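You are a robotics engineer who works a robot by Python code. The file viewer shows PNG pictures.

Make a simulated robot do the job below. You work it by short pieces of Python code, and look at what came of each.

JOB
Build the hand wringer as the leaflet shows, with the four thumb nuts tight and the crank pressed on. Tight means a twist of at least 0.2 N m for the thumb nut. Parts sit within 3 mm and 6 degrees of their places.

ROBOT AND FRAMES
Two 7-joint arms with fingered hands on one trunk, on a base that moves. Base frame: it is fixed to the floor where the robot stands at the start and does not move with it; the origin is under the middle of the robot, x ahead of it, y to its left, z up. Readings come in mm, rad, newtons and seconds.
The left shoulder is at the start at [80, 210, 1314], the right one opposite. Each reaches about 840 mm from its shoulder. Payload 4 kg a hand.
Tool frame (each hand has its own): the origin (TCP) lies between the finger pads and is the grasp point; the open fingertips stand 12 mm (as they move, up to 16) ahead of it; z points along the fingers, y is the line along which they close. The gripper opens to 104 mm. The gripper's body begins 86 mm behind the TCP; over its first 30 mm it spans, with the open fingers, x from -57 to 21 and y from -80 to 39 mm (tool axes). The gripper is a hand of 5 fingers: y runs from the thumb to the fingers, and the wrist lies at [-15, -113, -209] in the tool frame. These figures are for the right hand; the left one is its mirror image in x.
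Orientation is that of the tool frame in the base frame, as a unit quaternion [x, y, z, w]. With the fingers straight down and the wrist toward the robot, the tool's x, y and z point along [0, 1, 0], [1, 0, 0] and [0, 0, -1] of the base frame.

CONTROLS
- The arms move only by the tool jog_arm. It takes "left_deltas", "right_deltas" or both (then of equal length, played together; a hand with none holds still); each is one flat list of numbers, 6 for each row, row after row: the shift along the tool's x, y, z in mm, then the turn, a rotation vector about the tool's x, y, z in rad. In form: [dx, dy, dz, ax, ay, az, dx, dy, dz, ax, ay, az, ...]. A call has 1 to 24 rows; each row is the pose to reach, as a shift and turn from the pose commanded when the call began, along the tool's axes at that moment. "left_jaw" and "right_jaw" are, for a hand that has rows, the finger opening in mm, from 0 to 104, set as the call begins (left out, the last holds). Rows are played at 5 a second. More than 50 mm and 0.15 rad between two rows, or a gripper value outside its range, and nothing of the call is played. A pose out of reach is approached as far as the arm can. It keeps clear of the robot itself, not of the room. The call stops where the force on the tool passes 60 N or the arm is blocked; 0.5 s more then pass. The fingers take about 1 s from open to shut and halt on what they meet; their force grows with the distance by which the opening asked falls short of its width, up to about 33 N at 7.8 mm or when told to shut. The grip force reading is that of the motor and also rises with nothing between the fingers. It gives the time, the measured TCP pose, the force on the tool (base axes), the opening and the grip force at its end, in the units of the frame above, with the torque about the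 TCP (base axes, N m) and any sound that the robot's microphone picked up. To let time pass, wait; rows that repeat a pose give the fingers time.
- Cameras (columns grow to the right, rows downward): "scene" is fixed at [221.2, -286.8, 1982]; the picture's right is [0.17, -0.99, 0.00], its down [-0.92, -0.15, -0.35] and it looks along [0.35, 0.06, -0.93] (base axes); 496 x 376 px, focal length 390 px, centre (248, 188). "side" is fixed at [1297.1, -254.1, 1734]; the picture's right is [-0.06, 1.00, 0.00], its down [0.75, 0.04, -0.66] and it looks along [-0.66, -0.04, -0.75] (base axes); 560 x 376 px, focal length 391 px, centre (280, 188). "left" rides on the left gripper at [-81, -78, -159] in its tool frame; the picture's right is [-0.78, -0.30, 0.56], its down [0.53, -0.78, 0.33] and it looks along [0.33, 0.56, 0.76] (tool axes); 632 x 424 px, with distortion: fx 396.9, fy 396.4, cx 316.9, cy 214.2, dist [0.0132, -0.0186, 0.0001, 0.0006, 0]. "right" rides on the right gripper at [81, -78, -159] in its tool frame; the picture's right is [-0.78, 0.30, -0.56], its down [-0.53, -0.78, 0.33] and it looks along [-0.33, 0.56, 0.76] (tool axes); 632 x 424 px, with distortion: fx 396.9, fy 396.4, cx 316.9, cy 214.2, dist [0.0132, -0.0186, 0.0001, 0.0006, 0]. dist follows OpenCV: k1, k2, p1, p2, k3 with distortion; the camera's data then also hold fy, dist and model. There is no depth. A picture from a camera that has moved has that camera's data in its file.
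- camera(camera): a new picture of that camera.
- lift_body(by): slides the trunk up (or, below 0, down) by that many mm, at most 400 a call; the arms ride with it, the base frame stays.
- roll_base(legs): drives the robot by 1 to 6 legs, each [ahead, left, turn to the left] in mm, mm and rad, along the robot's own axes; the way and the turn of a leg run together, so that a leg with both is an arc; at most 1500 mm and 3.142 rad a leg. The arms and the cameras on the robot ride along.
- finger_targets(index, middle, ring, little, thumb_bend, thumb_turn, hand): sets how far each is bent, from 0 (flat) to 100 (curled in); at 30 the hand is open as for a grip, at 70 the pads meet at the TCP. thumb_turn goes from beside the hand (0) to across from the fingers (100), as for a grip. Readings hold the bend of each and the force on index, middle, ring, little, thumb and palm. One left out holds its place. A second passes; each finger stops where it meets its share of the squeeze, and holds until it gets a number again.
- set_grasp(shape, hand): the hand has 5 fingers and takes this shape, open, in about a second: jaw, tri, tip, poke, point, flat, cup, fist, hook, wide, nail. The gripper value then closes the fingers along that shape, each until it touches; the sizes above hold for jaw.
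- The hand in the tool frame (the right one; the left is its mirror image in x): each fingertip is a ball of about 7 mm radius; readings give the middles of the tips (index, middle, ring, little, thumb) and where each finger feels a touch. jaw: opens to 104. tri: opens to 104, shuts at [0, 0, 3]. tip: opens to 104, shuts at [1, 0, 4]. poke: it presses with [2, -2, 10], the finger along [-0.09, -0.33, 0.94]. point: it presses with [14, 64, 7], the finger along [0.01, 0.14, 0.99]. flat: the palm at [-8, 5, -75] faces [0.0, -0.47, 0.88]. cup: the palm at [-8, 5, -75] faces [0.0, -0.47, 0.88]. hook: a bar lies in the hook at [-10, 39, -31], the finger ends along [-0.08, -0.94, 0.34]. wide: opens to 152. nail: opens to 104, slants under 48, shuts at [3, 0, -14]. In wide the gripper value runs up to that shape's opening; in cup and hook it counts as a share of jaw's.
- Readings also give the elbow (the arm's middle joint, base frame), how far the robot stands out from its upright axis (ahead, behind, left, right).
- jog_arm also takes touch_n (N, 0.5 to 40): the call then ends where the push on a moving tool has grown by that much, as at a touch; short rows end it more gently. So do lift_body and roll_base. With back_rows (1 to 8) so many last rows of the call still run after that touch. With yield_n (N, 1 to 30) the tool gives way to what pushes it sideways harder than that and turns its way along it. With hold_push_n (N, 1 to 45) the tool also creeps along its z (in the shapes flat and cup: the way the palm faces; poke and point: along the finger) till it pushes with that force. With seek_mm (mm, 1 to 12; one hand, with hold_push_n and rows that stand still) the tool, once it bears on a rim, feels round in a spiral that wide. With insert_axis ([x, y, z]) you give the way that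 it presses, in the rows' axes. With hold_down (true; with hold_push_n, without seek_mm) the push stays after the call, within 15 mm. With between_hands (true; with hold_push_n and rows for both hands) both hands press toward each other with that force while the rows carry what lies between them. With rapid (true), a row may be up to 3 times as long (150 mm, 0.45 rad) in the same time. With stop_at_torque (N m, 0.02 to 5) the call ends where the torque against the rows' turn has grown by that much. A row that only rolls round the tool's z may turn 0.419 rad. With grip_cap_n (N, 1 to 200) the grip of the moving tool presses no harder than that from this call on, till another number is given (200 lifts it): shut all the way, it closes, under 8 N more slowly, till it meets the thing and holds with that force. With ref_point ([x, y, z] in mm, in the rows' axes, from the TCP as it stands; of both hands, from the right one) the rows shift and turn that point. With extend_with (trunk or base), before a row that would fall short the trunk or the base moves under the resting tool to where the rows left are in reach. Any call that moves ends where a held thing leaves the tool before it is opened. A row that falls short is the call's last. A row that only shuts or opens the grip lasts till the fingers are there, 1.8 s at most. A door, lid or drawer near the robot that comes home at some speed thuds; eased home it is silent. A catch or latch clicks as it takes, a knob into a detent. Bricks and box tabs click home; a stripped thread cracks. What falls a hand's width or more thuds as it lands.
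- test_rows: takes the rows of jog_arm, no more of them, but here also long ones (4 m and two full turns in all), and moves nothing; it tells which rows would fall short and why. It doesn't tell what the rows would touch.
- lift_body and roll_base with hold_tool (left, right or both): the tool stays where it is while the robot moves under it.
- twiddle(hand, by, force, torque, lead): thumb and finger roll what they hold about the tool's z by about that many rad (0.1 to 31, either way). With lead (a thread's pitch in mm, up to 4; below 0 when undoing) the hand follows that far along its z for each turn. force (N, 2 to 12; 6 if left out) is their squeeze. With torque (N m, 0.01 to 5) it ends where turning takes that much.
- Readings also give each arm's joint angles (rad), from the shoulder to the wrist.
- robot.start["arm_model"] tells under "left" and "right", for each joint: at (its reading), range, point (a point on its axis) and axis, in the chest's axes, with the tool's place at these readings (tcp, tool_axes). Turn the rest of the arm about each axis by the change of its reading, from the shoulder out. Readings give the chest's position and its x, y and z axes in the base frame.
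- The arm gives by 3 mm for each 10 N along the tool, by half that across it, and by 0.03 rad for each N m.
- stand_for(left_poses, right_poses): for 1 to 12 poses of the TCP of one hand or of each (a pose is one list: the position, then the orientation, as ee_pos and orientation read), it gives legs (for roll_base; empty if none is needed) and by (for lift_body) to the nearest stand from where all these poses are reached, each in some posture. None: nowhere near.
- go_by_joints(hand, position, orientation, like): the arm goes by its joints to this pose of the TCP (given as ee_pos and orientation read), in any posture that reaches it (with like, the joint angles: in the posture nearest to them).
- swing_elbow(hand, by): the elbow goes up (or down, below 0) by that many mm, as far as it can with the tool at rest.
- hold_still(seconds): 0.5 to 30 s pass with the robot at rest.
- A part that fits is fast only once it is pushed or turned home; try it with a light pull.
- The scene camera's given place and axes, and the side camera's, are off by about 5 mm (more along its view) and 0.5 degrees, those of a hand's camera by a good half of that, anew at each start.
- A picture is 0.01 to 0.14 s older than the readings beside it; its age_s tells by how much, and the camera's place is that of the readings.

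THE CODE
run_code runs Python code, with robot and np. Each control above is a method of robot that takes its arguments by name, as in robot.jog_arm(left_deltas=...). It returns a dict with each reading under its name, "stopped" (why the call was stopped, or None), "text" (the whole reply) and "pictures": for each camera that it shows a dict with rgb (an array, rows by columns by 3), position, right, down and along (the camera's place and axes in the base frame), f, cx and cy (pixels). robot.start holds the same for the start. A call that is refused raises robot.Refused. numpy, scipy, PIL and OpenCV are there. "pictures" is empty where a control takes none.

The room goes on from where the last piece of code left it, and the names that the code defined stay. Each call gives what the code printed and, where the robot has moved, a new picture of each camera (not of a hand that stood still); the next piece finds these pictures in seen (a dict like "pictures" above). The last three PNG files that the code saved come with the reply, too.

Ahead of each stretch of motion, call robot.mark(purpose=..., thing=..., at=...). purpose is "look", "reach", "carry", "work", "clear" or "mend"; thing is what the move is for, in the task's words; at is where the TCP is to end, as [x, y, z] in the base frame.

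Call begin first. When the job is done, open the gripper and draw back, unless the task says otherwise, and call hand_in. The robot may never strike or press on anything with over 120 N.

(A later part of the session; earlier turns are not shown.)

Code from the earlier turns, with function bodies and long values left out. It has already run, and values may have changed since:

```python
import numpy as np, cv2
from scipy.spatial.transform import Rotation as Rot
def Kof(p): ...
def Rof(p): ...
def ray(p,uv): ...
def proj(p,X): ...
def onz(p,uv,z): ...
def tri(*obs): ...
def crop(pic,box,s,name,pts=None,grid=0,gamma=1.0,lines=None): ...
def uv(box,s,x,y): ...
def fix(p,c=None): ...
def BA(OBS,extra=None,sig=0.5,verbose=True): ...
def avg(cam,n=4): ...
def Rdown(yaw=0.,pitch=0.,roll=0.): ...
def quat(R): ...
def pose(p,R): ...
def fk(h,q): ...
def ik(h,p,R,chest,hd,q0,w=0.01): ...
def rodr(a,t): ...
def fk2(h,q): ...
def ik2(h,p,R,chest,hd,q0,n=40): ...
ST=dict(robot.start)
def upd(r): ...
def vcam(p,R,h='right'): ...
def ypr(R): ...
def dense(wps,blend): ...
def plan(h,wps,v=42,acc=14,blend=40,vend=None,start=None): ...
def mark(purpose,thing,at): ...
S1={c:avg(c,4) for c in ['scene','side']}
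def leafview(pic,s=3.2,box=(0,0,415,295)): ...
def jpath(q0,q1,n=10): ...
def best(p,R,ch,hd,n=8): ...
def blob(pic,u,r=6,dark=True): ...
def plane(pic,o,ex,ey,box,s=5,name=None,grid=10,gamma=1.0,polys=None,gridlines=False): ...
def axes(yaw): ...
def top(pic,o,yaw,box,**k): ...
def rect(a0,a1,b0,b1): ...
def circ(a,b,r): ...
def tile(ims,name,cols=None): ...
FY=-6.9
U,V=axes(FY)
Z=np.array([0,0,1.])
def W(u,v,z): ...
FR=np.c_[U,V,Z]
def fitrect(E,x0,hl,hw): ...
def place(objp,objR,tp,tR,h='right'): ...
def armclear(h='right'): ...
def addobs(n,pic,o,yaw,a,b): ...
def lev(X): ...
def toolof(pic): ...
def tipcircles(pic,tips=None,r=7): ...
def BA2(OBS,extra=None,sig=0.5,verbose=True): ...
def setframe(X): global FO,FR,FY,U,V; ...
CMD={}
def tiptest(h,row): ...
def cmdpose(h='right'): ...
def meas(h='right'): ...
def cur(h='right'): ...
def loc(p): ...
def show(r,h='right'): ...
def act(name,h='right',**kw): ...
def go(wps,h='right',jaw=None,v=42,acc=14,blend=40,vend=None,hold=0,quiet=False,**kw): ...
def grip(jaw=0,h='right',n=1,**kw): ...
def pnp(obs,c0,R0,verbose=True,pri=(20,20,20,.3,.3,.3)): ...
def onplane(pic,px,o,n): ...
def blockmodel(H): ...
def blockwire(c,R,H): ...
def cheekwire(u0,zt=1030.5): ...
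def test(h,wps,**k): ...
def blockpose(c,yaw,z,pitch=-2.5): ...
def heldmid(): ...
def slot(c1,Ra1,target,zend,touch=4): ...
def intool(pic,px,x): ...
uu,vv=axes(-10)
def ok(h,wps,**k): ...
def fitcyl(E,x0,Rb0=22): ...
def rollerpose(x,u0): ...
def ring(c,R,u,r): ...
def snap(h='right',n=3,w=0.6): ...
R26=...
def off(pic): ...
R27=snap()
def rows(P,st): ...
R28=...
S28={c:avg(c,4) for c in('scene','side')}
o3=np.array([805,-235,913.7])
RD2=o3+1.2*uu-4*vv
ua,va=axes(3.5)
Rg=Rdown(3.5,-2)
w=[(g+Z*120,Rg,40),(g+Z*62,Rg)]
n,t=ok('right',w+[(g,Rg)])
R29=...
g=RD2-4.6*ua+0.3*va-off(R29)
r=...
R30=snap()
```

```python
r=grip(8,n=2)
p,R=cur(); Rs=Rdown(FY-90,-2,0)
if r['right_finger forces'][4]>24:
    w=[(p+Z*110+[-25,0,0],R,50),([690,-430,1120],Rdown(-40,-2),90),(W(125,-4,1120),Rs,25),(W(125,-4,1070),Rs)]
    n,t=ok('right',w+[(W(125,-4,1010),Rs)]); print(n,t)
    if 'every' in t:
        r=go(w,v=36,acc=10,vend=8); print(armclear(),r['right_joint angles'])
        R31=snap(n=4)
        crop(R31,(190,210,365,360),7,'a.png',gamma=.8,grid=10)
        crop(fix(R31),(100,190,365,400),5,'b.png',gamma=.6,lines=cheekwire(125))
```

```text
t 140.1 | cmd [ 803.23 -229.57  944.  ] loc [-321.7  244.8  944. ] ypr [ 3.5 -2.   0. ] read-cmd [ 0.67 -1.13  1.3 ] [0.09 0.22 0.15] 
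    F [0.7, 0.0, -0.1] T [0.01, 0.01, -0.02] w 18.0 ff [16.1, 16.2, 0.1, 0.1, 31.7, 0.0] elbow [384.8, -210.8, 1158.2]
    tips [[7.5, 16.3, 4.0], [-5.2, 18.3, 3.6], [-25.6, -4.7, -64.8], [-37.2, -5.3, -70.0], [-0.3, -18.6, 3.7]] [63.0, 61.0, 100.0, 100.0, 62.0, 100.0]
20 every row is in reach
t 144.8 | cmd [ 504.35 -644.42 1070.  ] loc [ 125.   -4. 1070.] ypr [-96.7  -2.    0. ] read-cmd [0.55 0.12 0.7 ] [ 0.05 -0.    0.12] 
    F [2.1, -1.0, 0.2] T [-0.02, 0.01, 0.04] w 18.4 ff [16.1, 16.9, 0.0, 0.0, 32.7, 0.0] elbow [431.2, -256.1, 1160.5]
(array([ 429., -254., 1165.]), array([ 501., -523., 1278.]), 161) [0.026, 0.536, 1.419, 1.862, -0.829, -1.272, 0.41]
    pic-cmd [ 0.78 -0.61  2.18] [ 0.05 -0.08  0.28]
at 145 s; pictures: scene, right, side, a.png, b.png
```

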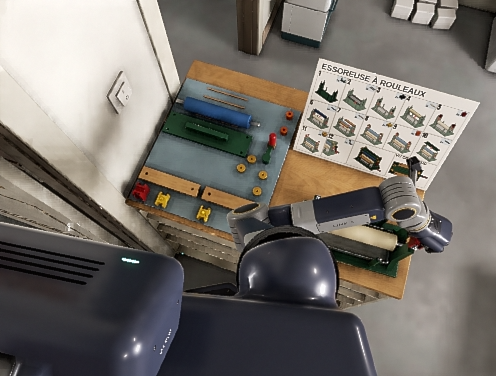

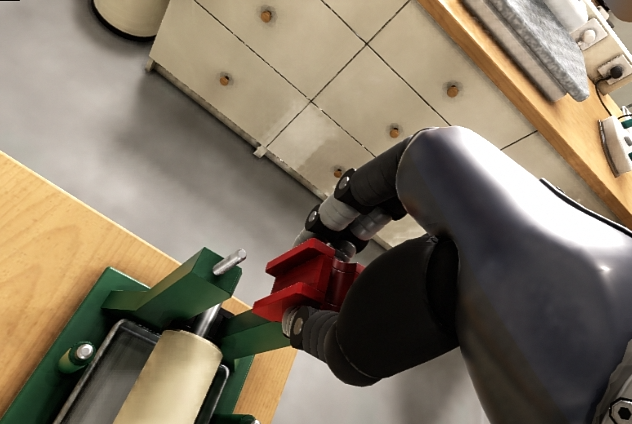

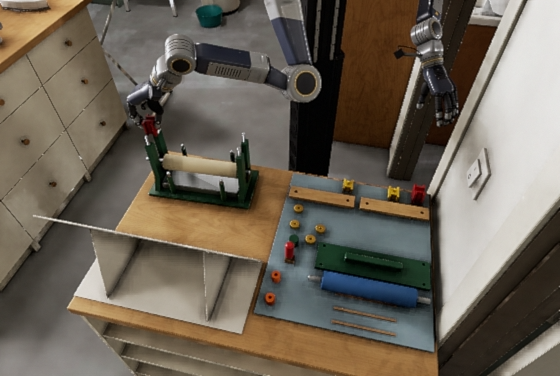

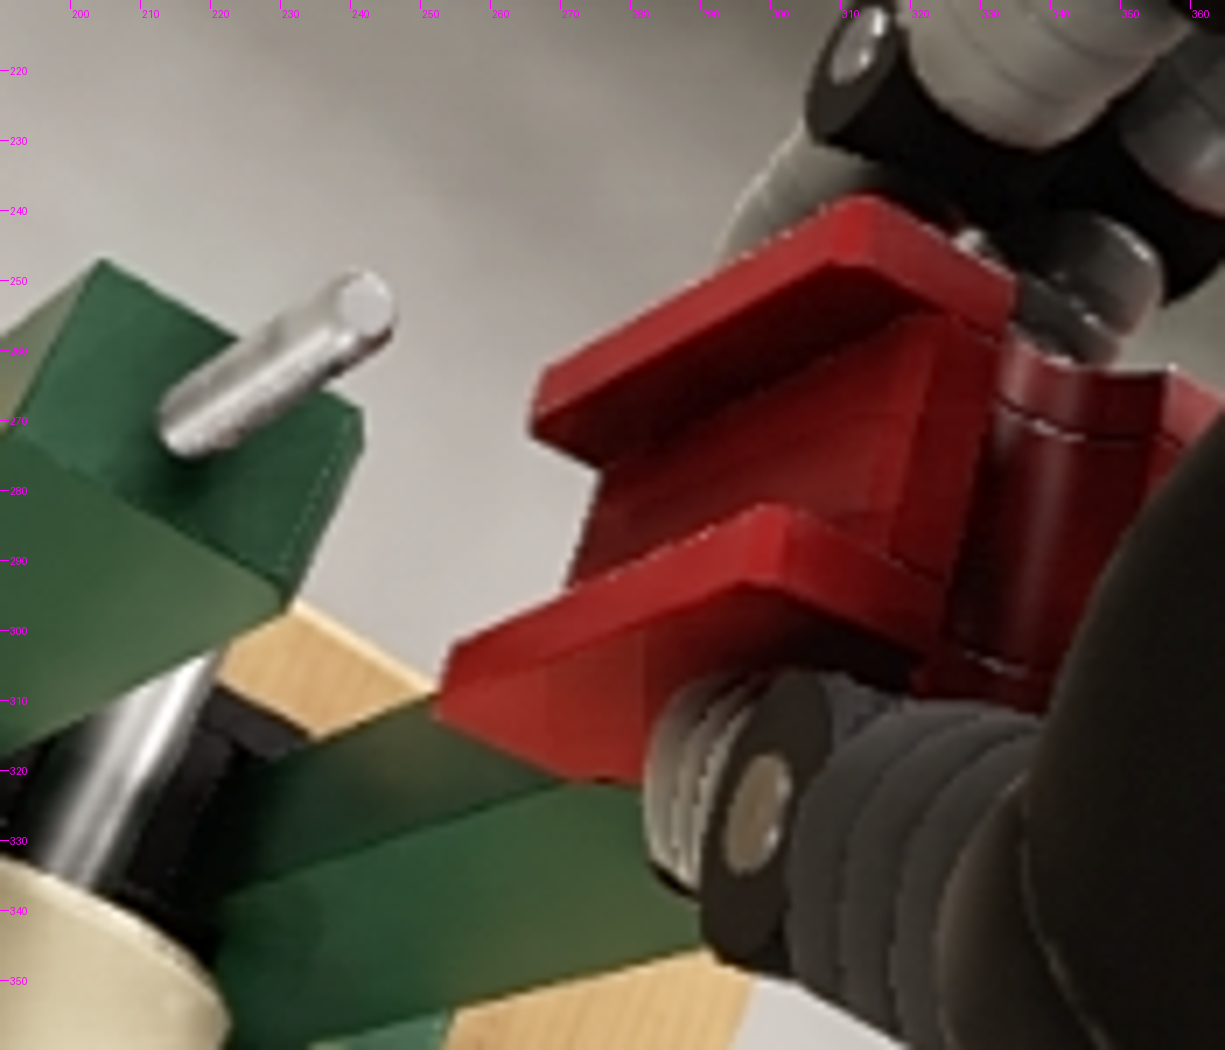

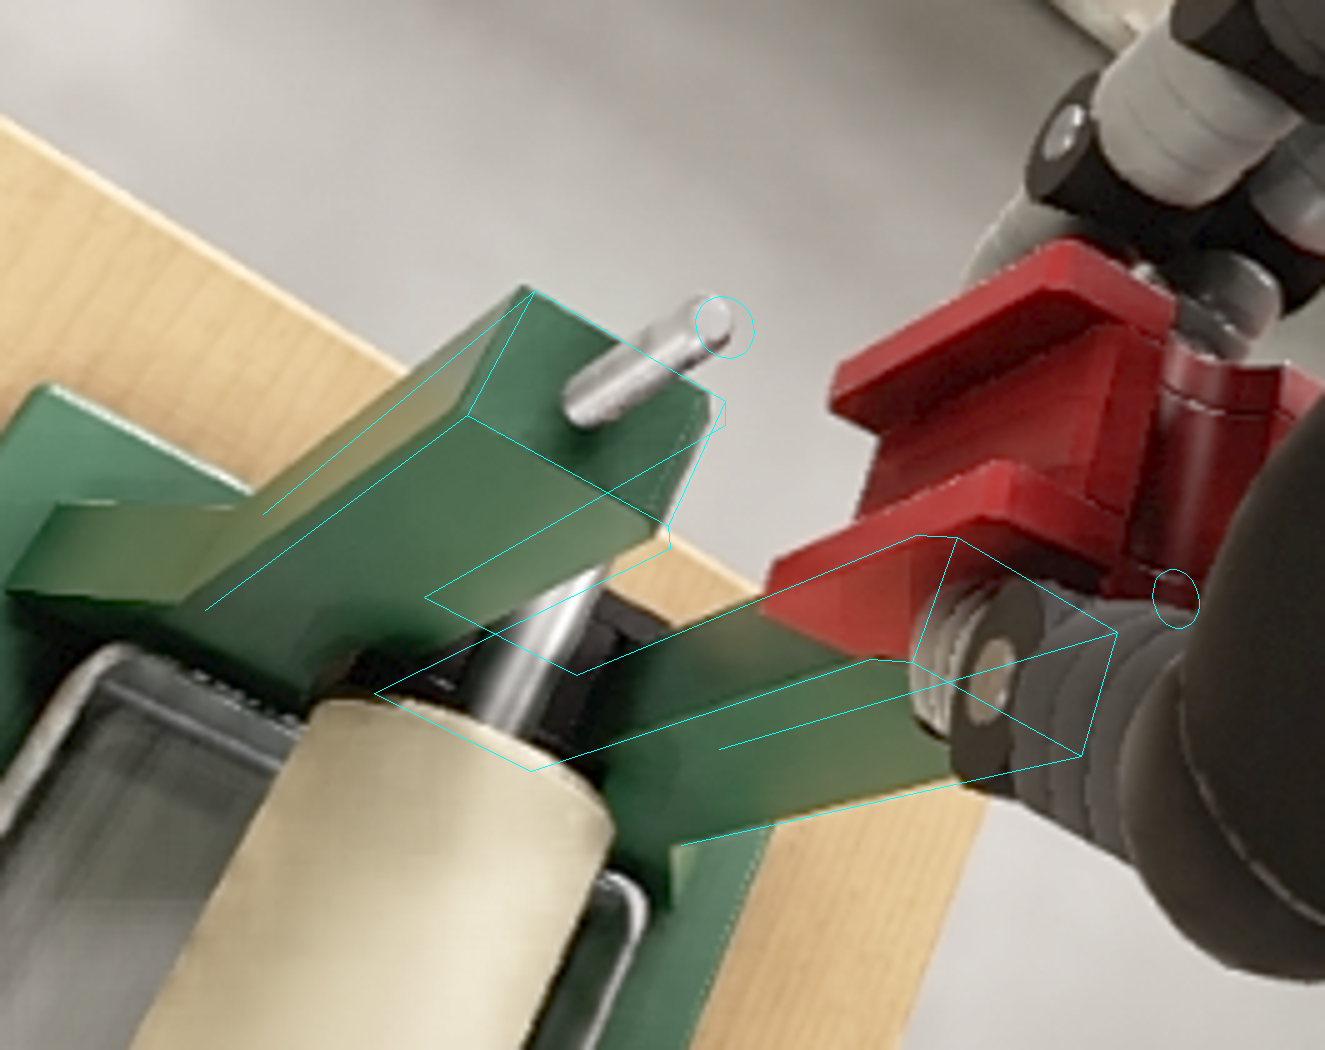

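```python
def redmodel(H=43):
    return dict(A=(-13.8,-19.5,-1.5),A2=(-13.8,-18,0),B=(-8.7,-19.5,-1.5),B2=(-8.7,-18,0),Cb=(-8.7,-18,-H),Ao=(-13.8,-19.5,1.5-H),D=(8.7,-19.5,-1.5),D2=(8.7,-18,0),D3=(13.8,-19.5,-1.5),D4=(13.8,-18,0),Eb=(13.8,-18,-H),Di=(8.7,-19.5,1.5-H),G1=(-13.8,-6.5,0),G=(-13.8,6.5,0))
RM=redmodel(); b7=((190,210),7)
FL=FR@Rot.from_euler('z',180,degrees=True).as_matrix()
ob={'A':(843,198),'A2':(872,197),'B':(830,264),'B2':(866,266),'Cb':(530,432),'Ao':(545,368),'D':(755,505),'D2':(783,507),'D3':(745,585),'D4':(778,587),'Eb':(437,712),'Di':(455,643),'G1':(1016,283),'G':(1172,368)}
c1,Ra1=pnp([(R31,RM[k],uv(*b7,*b)) for k,b in ob.items()],W(125,-9,1084),FL,verbose=True)
print(np.degrees(Rot.from_matrix(Ra1@FL.T).as_rotvec())@FR)
b5=((100,190),5)
print([loc(onz(fix(R31),uv(*b5,x,y),z)) for x,y,z in [(523,284,1030.5),(455,408,1030.5),(708,392,1030.5),(655,520,1030.5),(708,320,1060.5)]])
crop(fix(R31),(190,210,365,360),7,'a.png',gamma=.8,lines=blockwire(c1,Ra1,43))
```

```text
pnp loc [ 123.27   -9.3  1088.51] rot [  -0.37    0.88 -176.17] res [0.65 0.99 0.35 0.79 0.82 0.59 0.79 1.68 0.91 0.69 0.94 0.71 0.37 1.25]
[0.57 0.24 3.82]
[array([ 132.73,   41.5 , 1030.5 ]), array([ 117.26,   41.5 , 1030.5 ]), array([ 132.77,   18.23, 1030.5 ]), array([ 117.16,   17.63, 1030.5 ]), array([ 124.72,   29.83, 1060.5 ])]
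at 145 s; pictures: a.png
```

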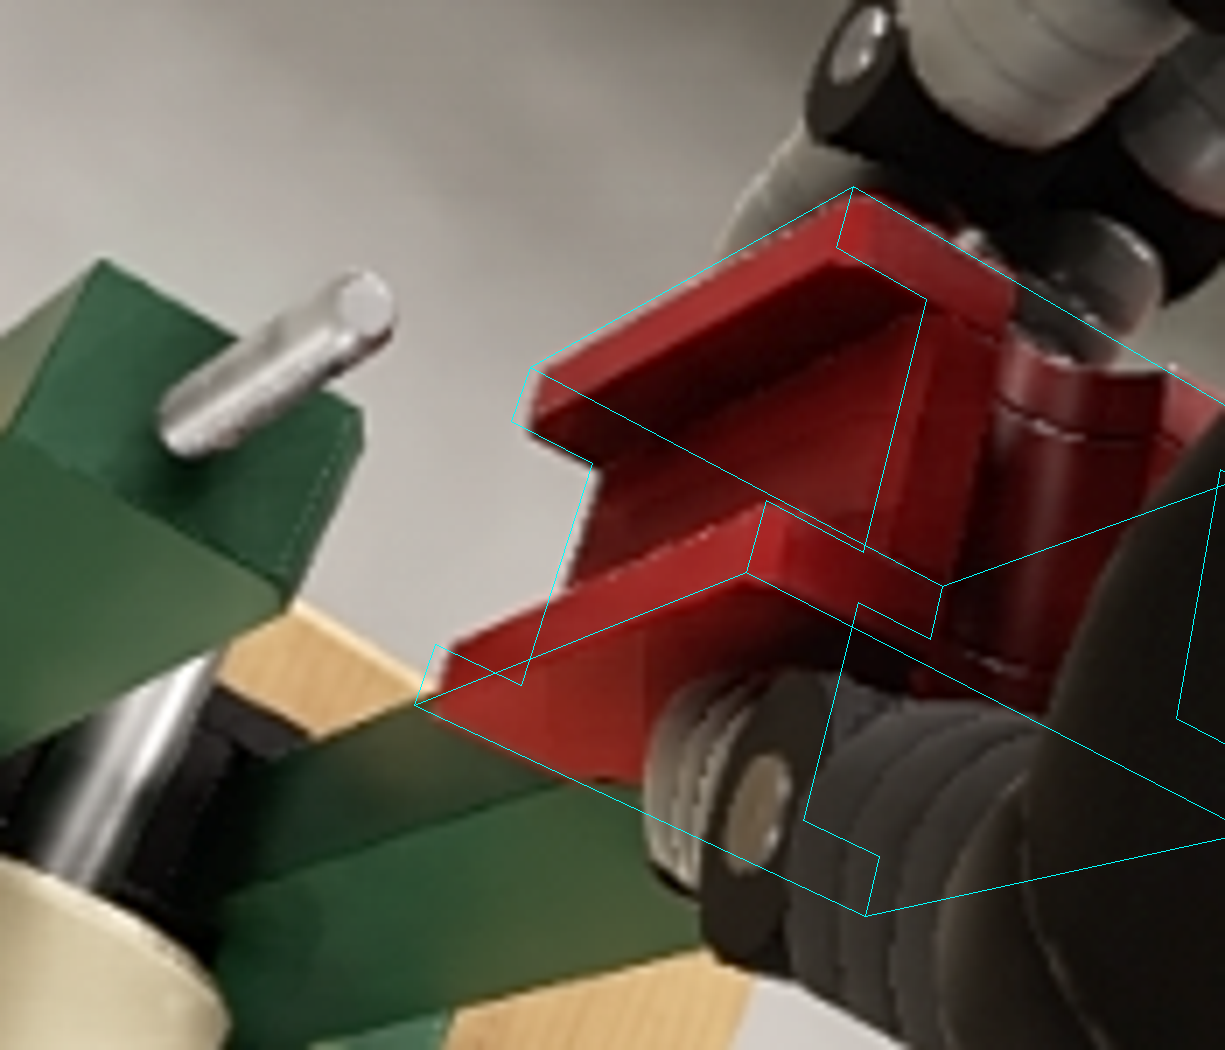

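```python
def alongray(pic,c,z):
    o=fix(pic)['position']; return o+(c-o)*(z-o[2])/(c[2]-o[2])
c1b=alongray(R31,c1,1086.3); print(loc(c1b))
r=slot(c1b,Ra1@Rot.from_euler('z',180,degrees=True).as_matrix(),W(125.0,1.2,1082),1016)
R32=snap()
crop(fix(R32),(140,150,420,400),4.5,'a.png',gamma=.6,lines=cheekwire(125))
```

```text
[ 124.63  -10.65 1086.3 ]
aim [ 125.88    7.65 1065.64] [-100.5   -2.3   -0.6]
t 147.1 | cmd [ 515.69 -646.6  1059.56] loc [ 125.85    7.52 1059.56] ypr [-100.5   -2.3   -0.6] read-cmd [ 0.41 -0.    0.84] [-0.31 -0.06  0.04] 
    F [-0.2, 0.9, 0.2] T [0.05, 0.0, 0.01] w 17.6 ff [17.8, 14.5, 0.0, 0.0, 32.1, 0.0] elbow [436.6, -254.5, 1170.5]
   > stopped in row 3 (right hand): the force on the tool changed by as much as was asked; the commanded pose now lies on the row's line, as far along as the tool got
    pic-cmd [ 0.03 -0.78  0.52] [-0.22 -0.17  0.11]
at 147 s; pictures: scene, right, side, a.png
```

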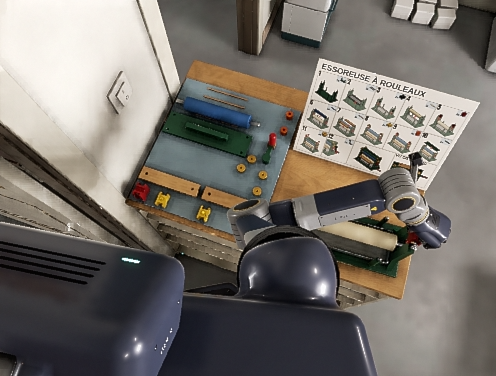

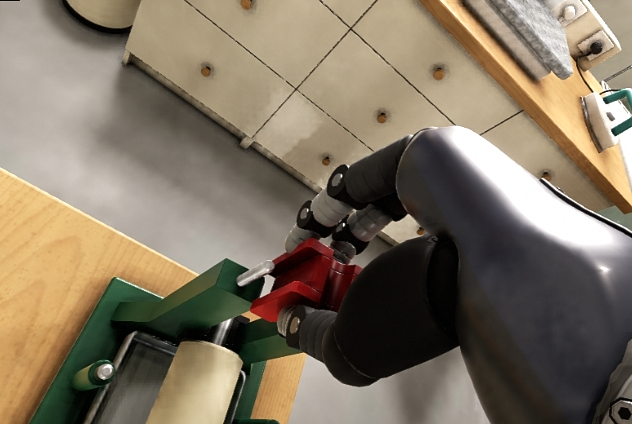

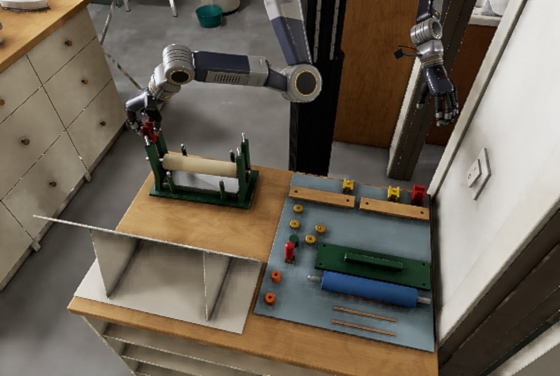

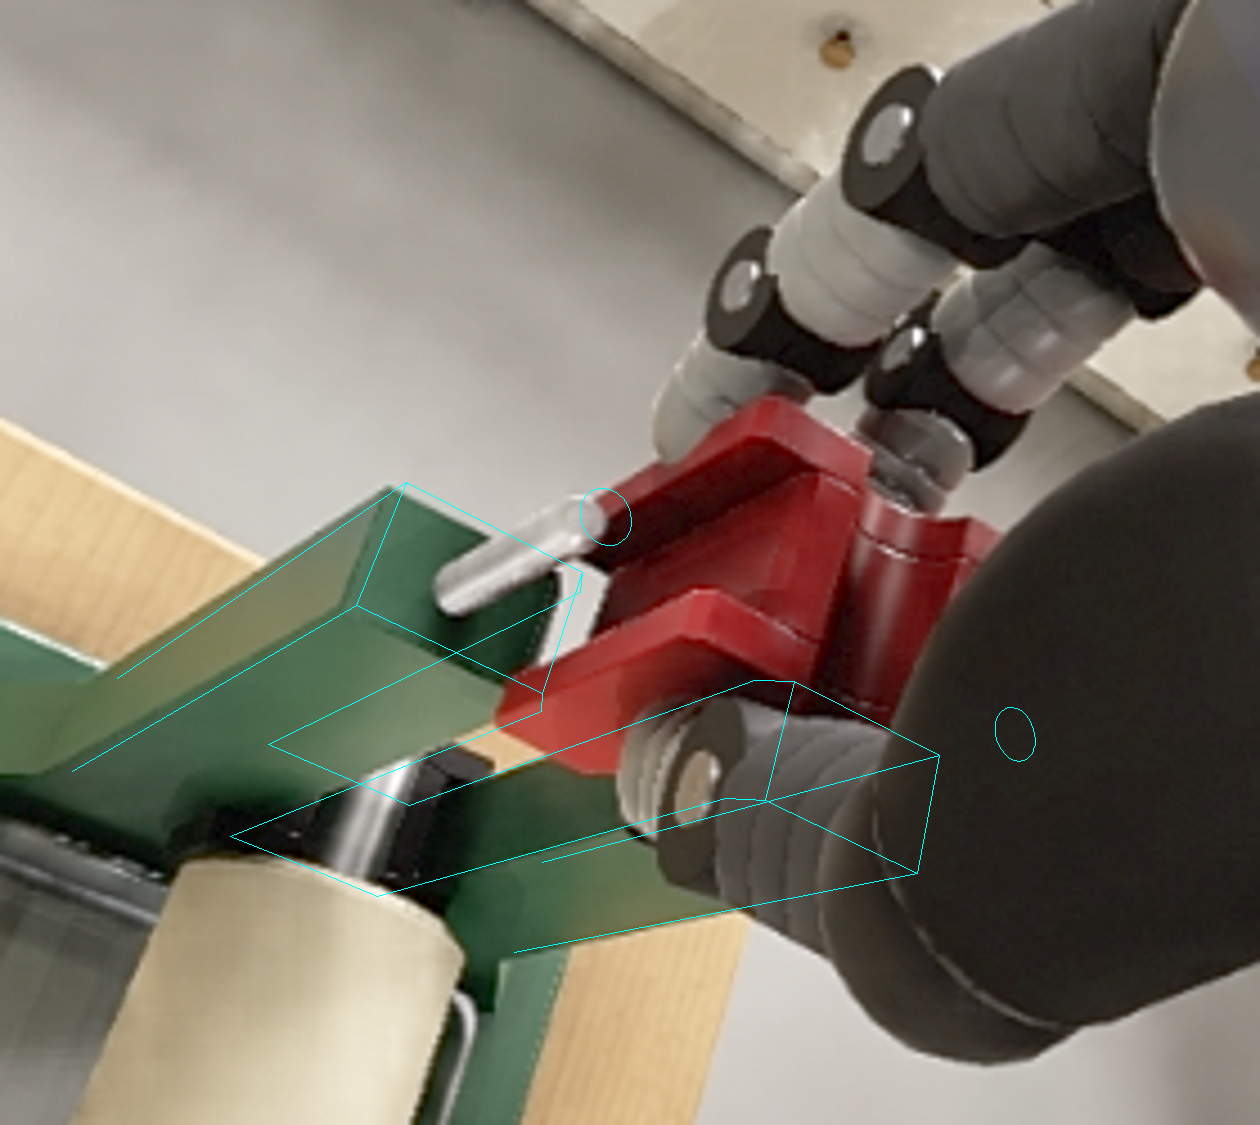

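```python
print(ST['right_fingertips'])
crop(R32,(190,210,365,360),7,'a.png',gamma=.7,grid=10)
tile([top(R32,W(125,0,1074.8),FY,(-40,30,-30,50),s=9,grid=5,gamma=.7,polys=[rect(-13.8,13.8,-18,21),rect(-8.7,8.7,-11.2,14.2)]),top(R32,W(125,0,1031),FY,(-40,30,-30,50),s=9,grid=5,gamma=.7,polys=[rect(-13.8,13.8,-18,21),rect(-7.8,7.8,17.5,41.5)])],'b.png')
```

```text
[[11.7, 17.2, 4.2], [-11.4, 17.9, 4.7], [-25.7, -4.2, -64.8], [-37.0, -5.4, -71.5], [-1.5, -19.2, 2.4]]
at 147 s; pictures: a.png, b.png
```

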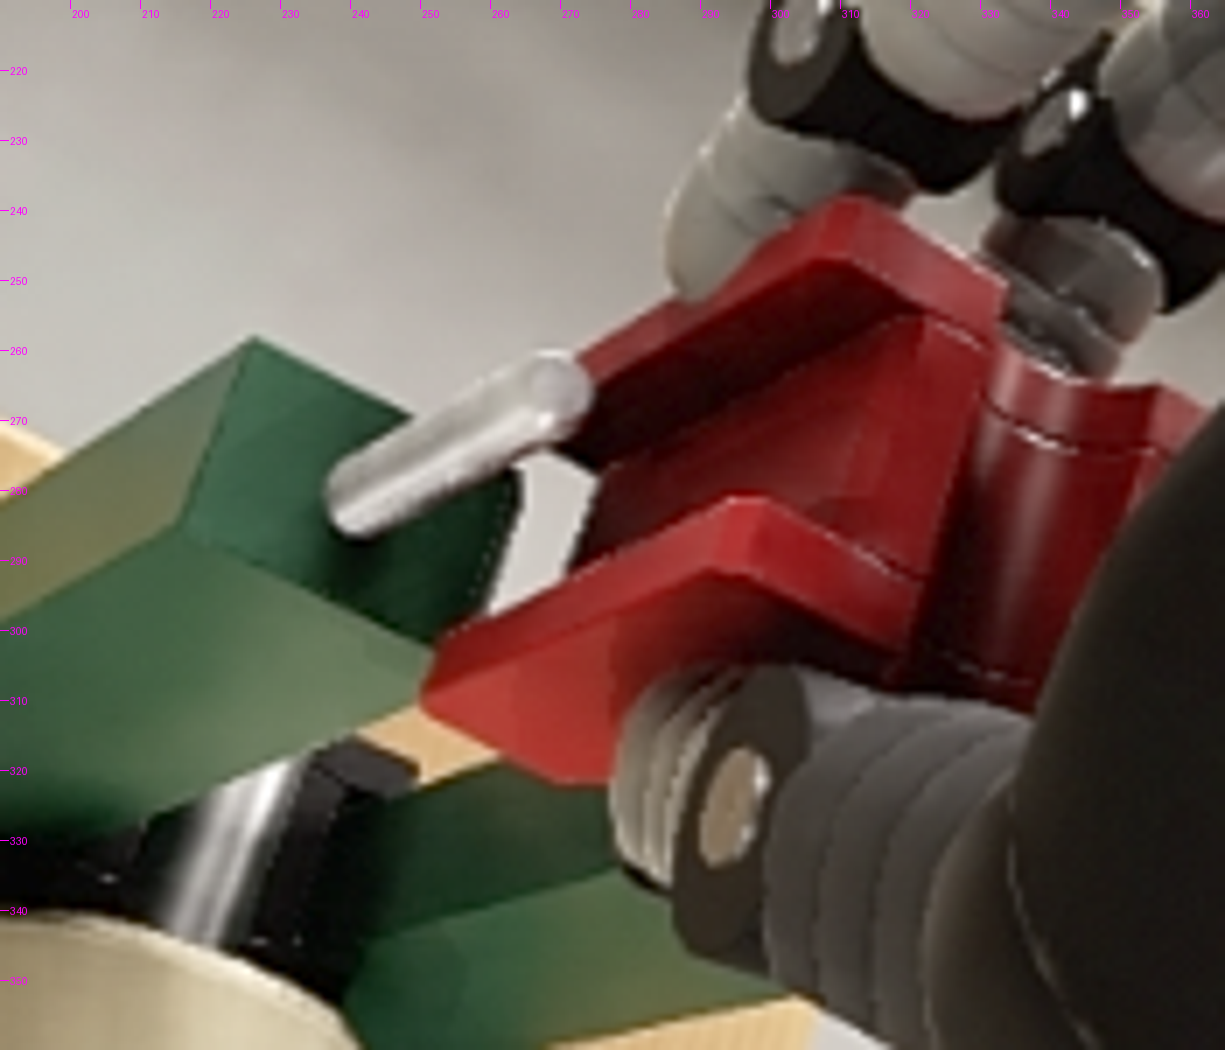

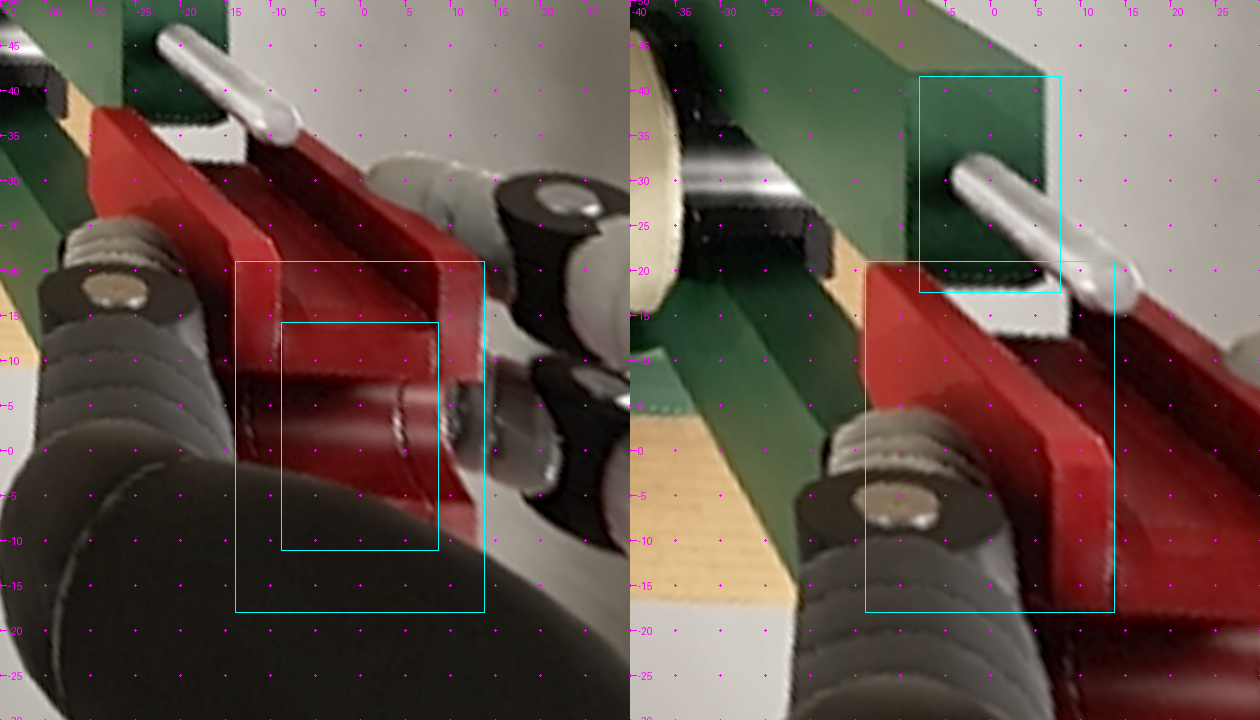

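```python
p,R=cur(); cb=W(125,1.5,p[2]); D=Rot.from_euler('z',2.3,degrees=True).as_matrix()
pt=cb+D@(p-cb)-1.2*U; Rt=D@R
r=go([(pt+Z*1,Rt)],v=5,acc=5,quiet=True)
r=go([(np.r_[pt[:2],1016],Rt)],v=6,acc=3,touch_n=5); print(r['right_fingertips'])
R33=snap()
crop(fix(R33),(140,150,420,400),4.5,'a.png',gamma=.6)
```

```text
t 149.1 | cmd [ 515.94 -645.19 1058.8 ] loc [ 124.42    7.6  1058.8 ] ypr [-98.2  -2.3  -0.6] read-cmd [ 0.46 -2.01  0.4 ] [0.17 0.29 0.14] 
    F [-0.4, -0.8, 0.0] T [-0.02, 0.02, -0.03] w 17.5 ff [18.4, 14.7, 0.0, 0.1, 32.5, 0.0] elbow [432.7, -253.9, 1166.6]
   > stopped in row 3 (right hand): the force on the tool changed by as much as was asked; the commanded pose now lies on the row's line, as far along as the tool got
[[12.2, 16.0, 4.4], [-9.5, 18.2, 3.9], [-25.7, -4.2, -64.8], [-37.0, -5.4, -71.5], [0.5, -19.5, 2.9]]
    pic-cmd [ 0.28 -2.6   1.62] [0.05 0.13 0.16]
at 149 s; pictures: scene, side, a.png
```

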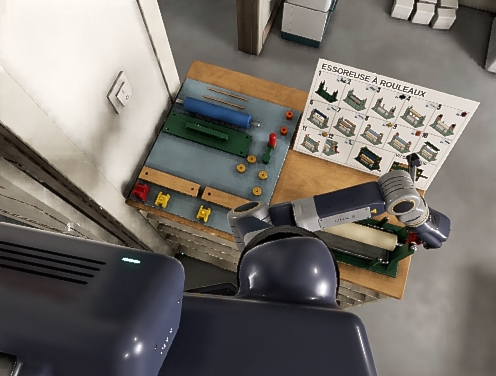

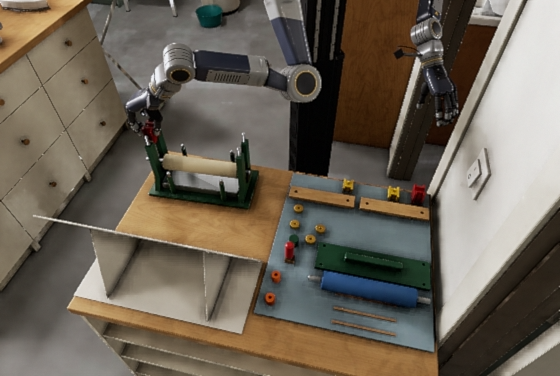

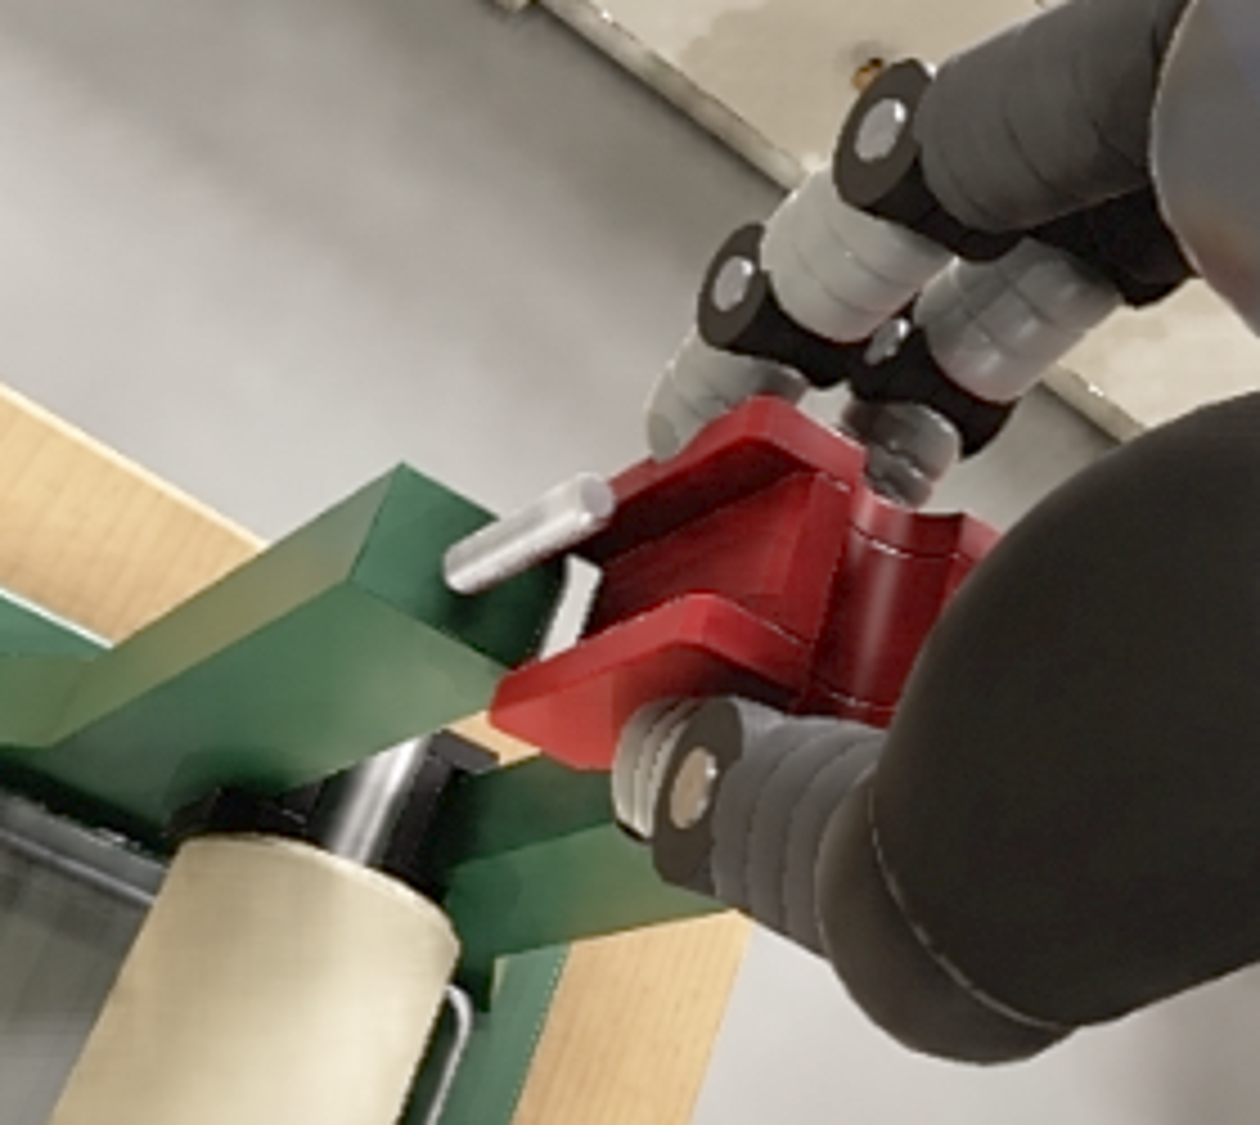

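```python
tile([top(R33,W(125,0,1074.5),FY,(-40,30,-30,50),s=9,grid=5,gamma=.7,polys=[rect(-13.8,13.8,-18,21),rect(-8.7,8.7,-11.2,14.2)]),top(R33,W(125,0,1031),FY,(-25,20,-5,50),s=13,grid=5,gamma=.7)],'b.png')
S33={c:avg(c,4) for c in('scene','side')}
tile([crop(S33['side'],(135,105,175,160),14,None,gamma=.7),crop(S33['scene'],(390,215,440,270),14,None,gamma=.7)],'a.png')
```

```text
at 149 s; pictures: b.png, a.png
```

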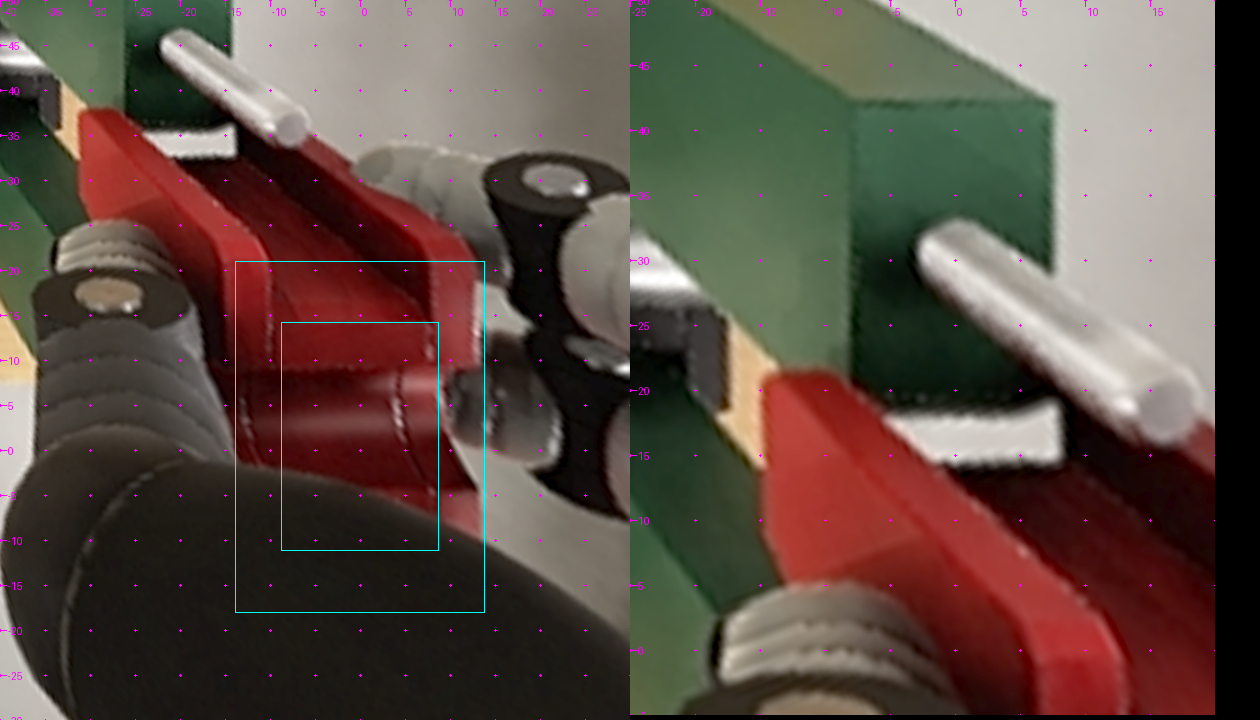

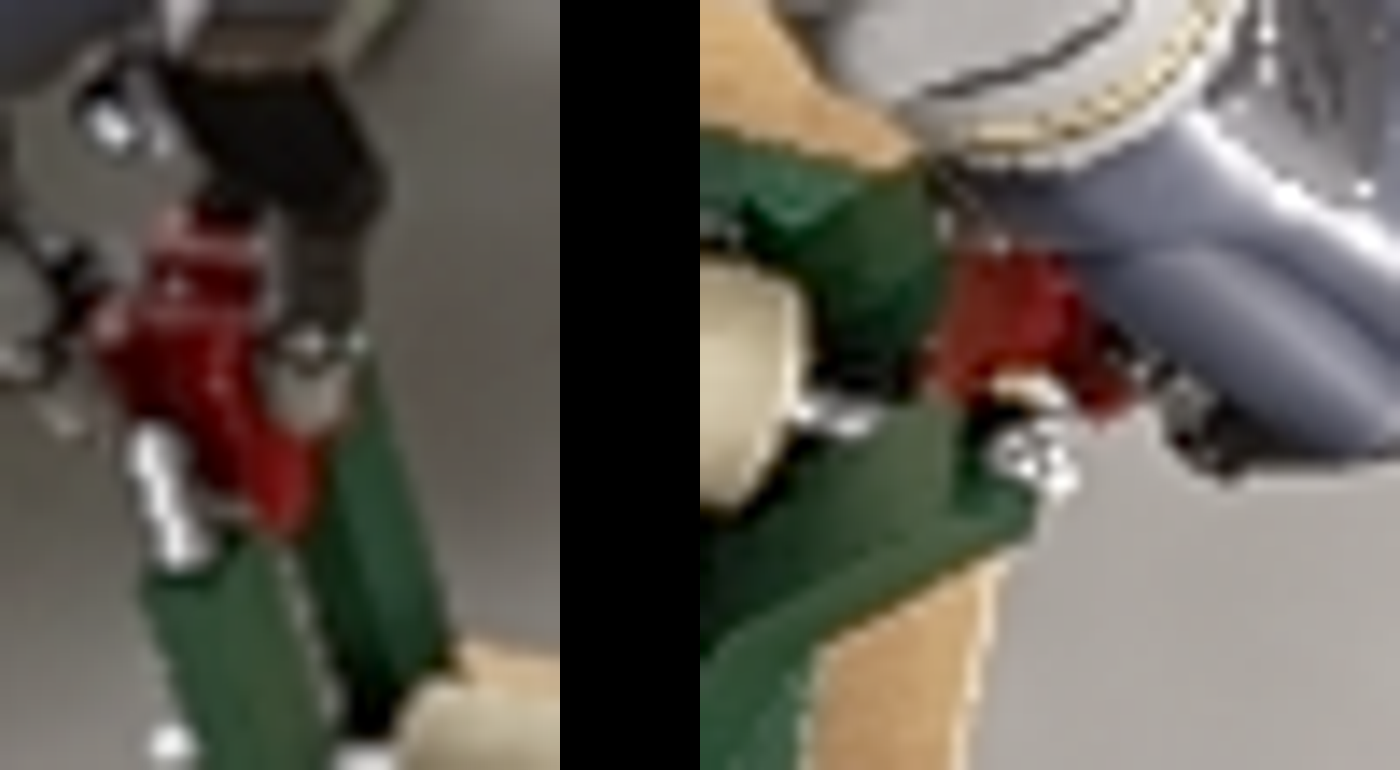

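```python
p,R=cur(); ax=[float(x) for x in R.T@(-Z)]
r=upd(robot.jog_arm(right_deltas=[0.]*6,hold_push_n=5,seek_mm=3,insert_axis=ax)); CMD.clear(); show(r); print(r['right_fingertips'])
R34=snap()
crop(fix(R34),(140,150,420,400),4.5,'a.png',gamma=.6)
```

```text
t 158.0 | cmd [ 519.86 -647.56 1015.02] loc [ 126.32   11.78 1015.02] ypr [-100.6    0.2   -1.3] read-cmd [ 0.34 -1.74  1.27] [-0.04  0.42  0.04] 
    F [0.6, -0.5, 1.5] T [-0.02, 0.0, -0.02] w 18.8 ff [18.7, 15.8, 0.0, 2.7, 32.9, 0.0] elbow [430.2, -259.3, 1163.8]
   > the right tool went since the first touch: [3.7, -2.0, -40.8]
   > stopped in row 1 (right hand): it sank and bears again, or is held from two sides; the commanded pose is now the measured one
[[0.2, 16.1, 3.3], [-11.3, 18.2, 2.8], [-25.7, -4.2, -64.8], [-37.0, -5.4, -71.5], [-6.3, -19.3, 1.9]]
    pic-cmd [-1.8  -1.01  1.67] [0.05 0.27 0.12]
at 158 s; pictures: scene, right, side, a.png
```

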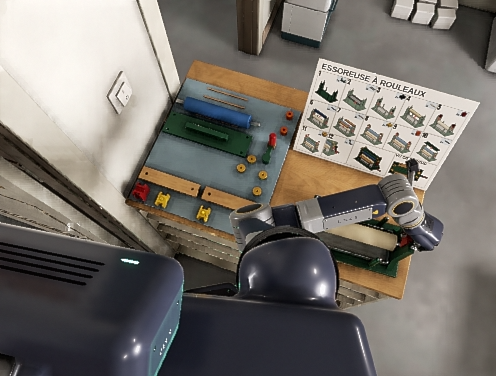

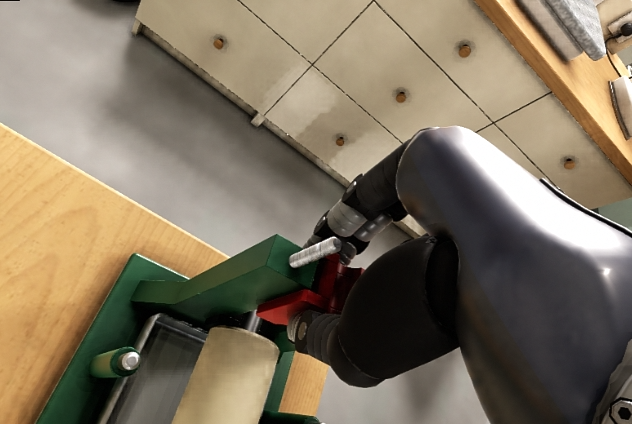

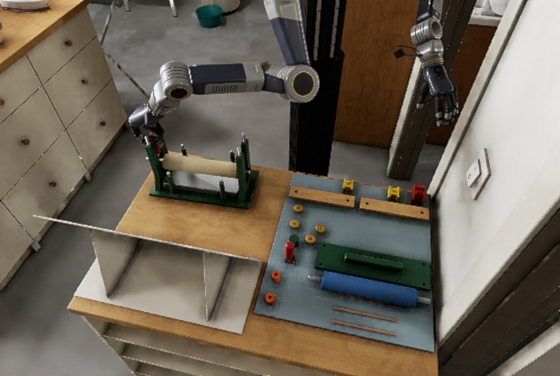

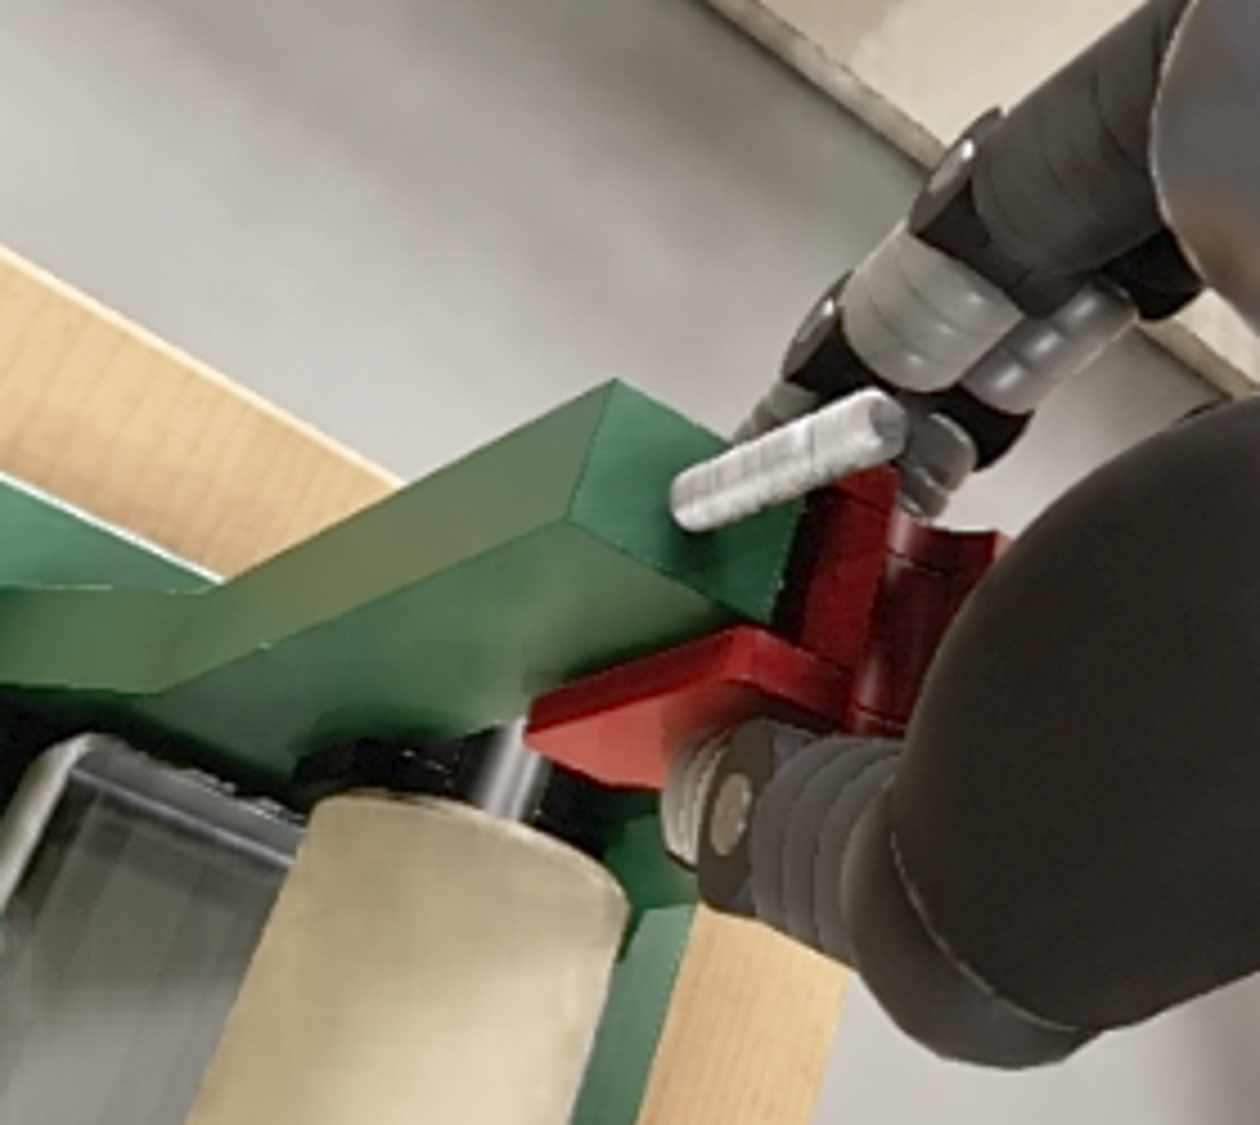

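```python
mark('clear','red bearing block',W(126,10,1100))
r=grip(44)
R35=snap()
crop(fix(R35),(140,150,420,400),4.5,'a.png',gamma=.6,lines=blockwire(W(125,1.5,986),FR,43))
```

```text
t 159.5 | cmd [ 519.86 -647.56 1015.02] loc [ 126.32   11.78 1015.02] ypr [-100.6    0.2   -1.3] read-cmd [0.84 0.06 2.98] [-0.03  0.53  0.27] 
    F [1.4, 1.1, 6.1] T [-0.05, 0.29, -0.1] w 43.2 ff [0.0, 0.0, 0.1, 7.3, 0.1, 0.0] elbow [430.4, -259.0, 1162.6]
    tips [[9.0, 28.7, 4.2], [-9.3, 28.6, 3.8], [-25.2, -6.1, -57.9], [-36.3, -9.2, -60.8], [-0.5, -30.0, 3.5]] [53.0, 53.0, 97.0, 96.0, 54.0, 100.0]
    pic-cmd [-0.74 -0.7   5.91] [-0.11  0.54  0.21]
at 159 s; pictures: scene, right, side, a.png
```

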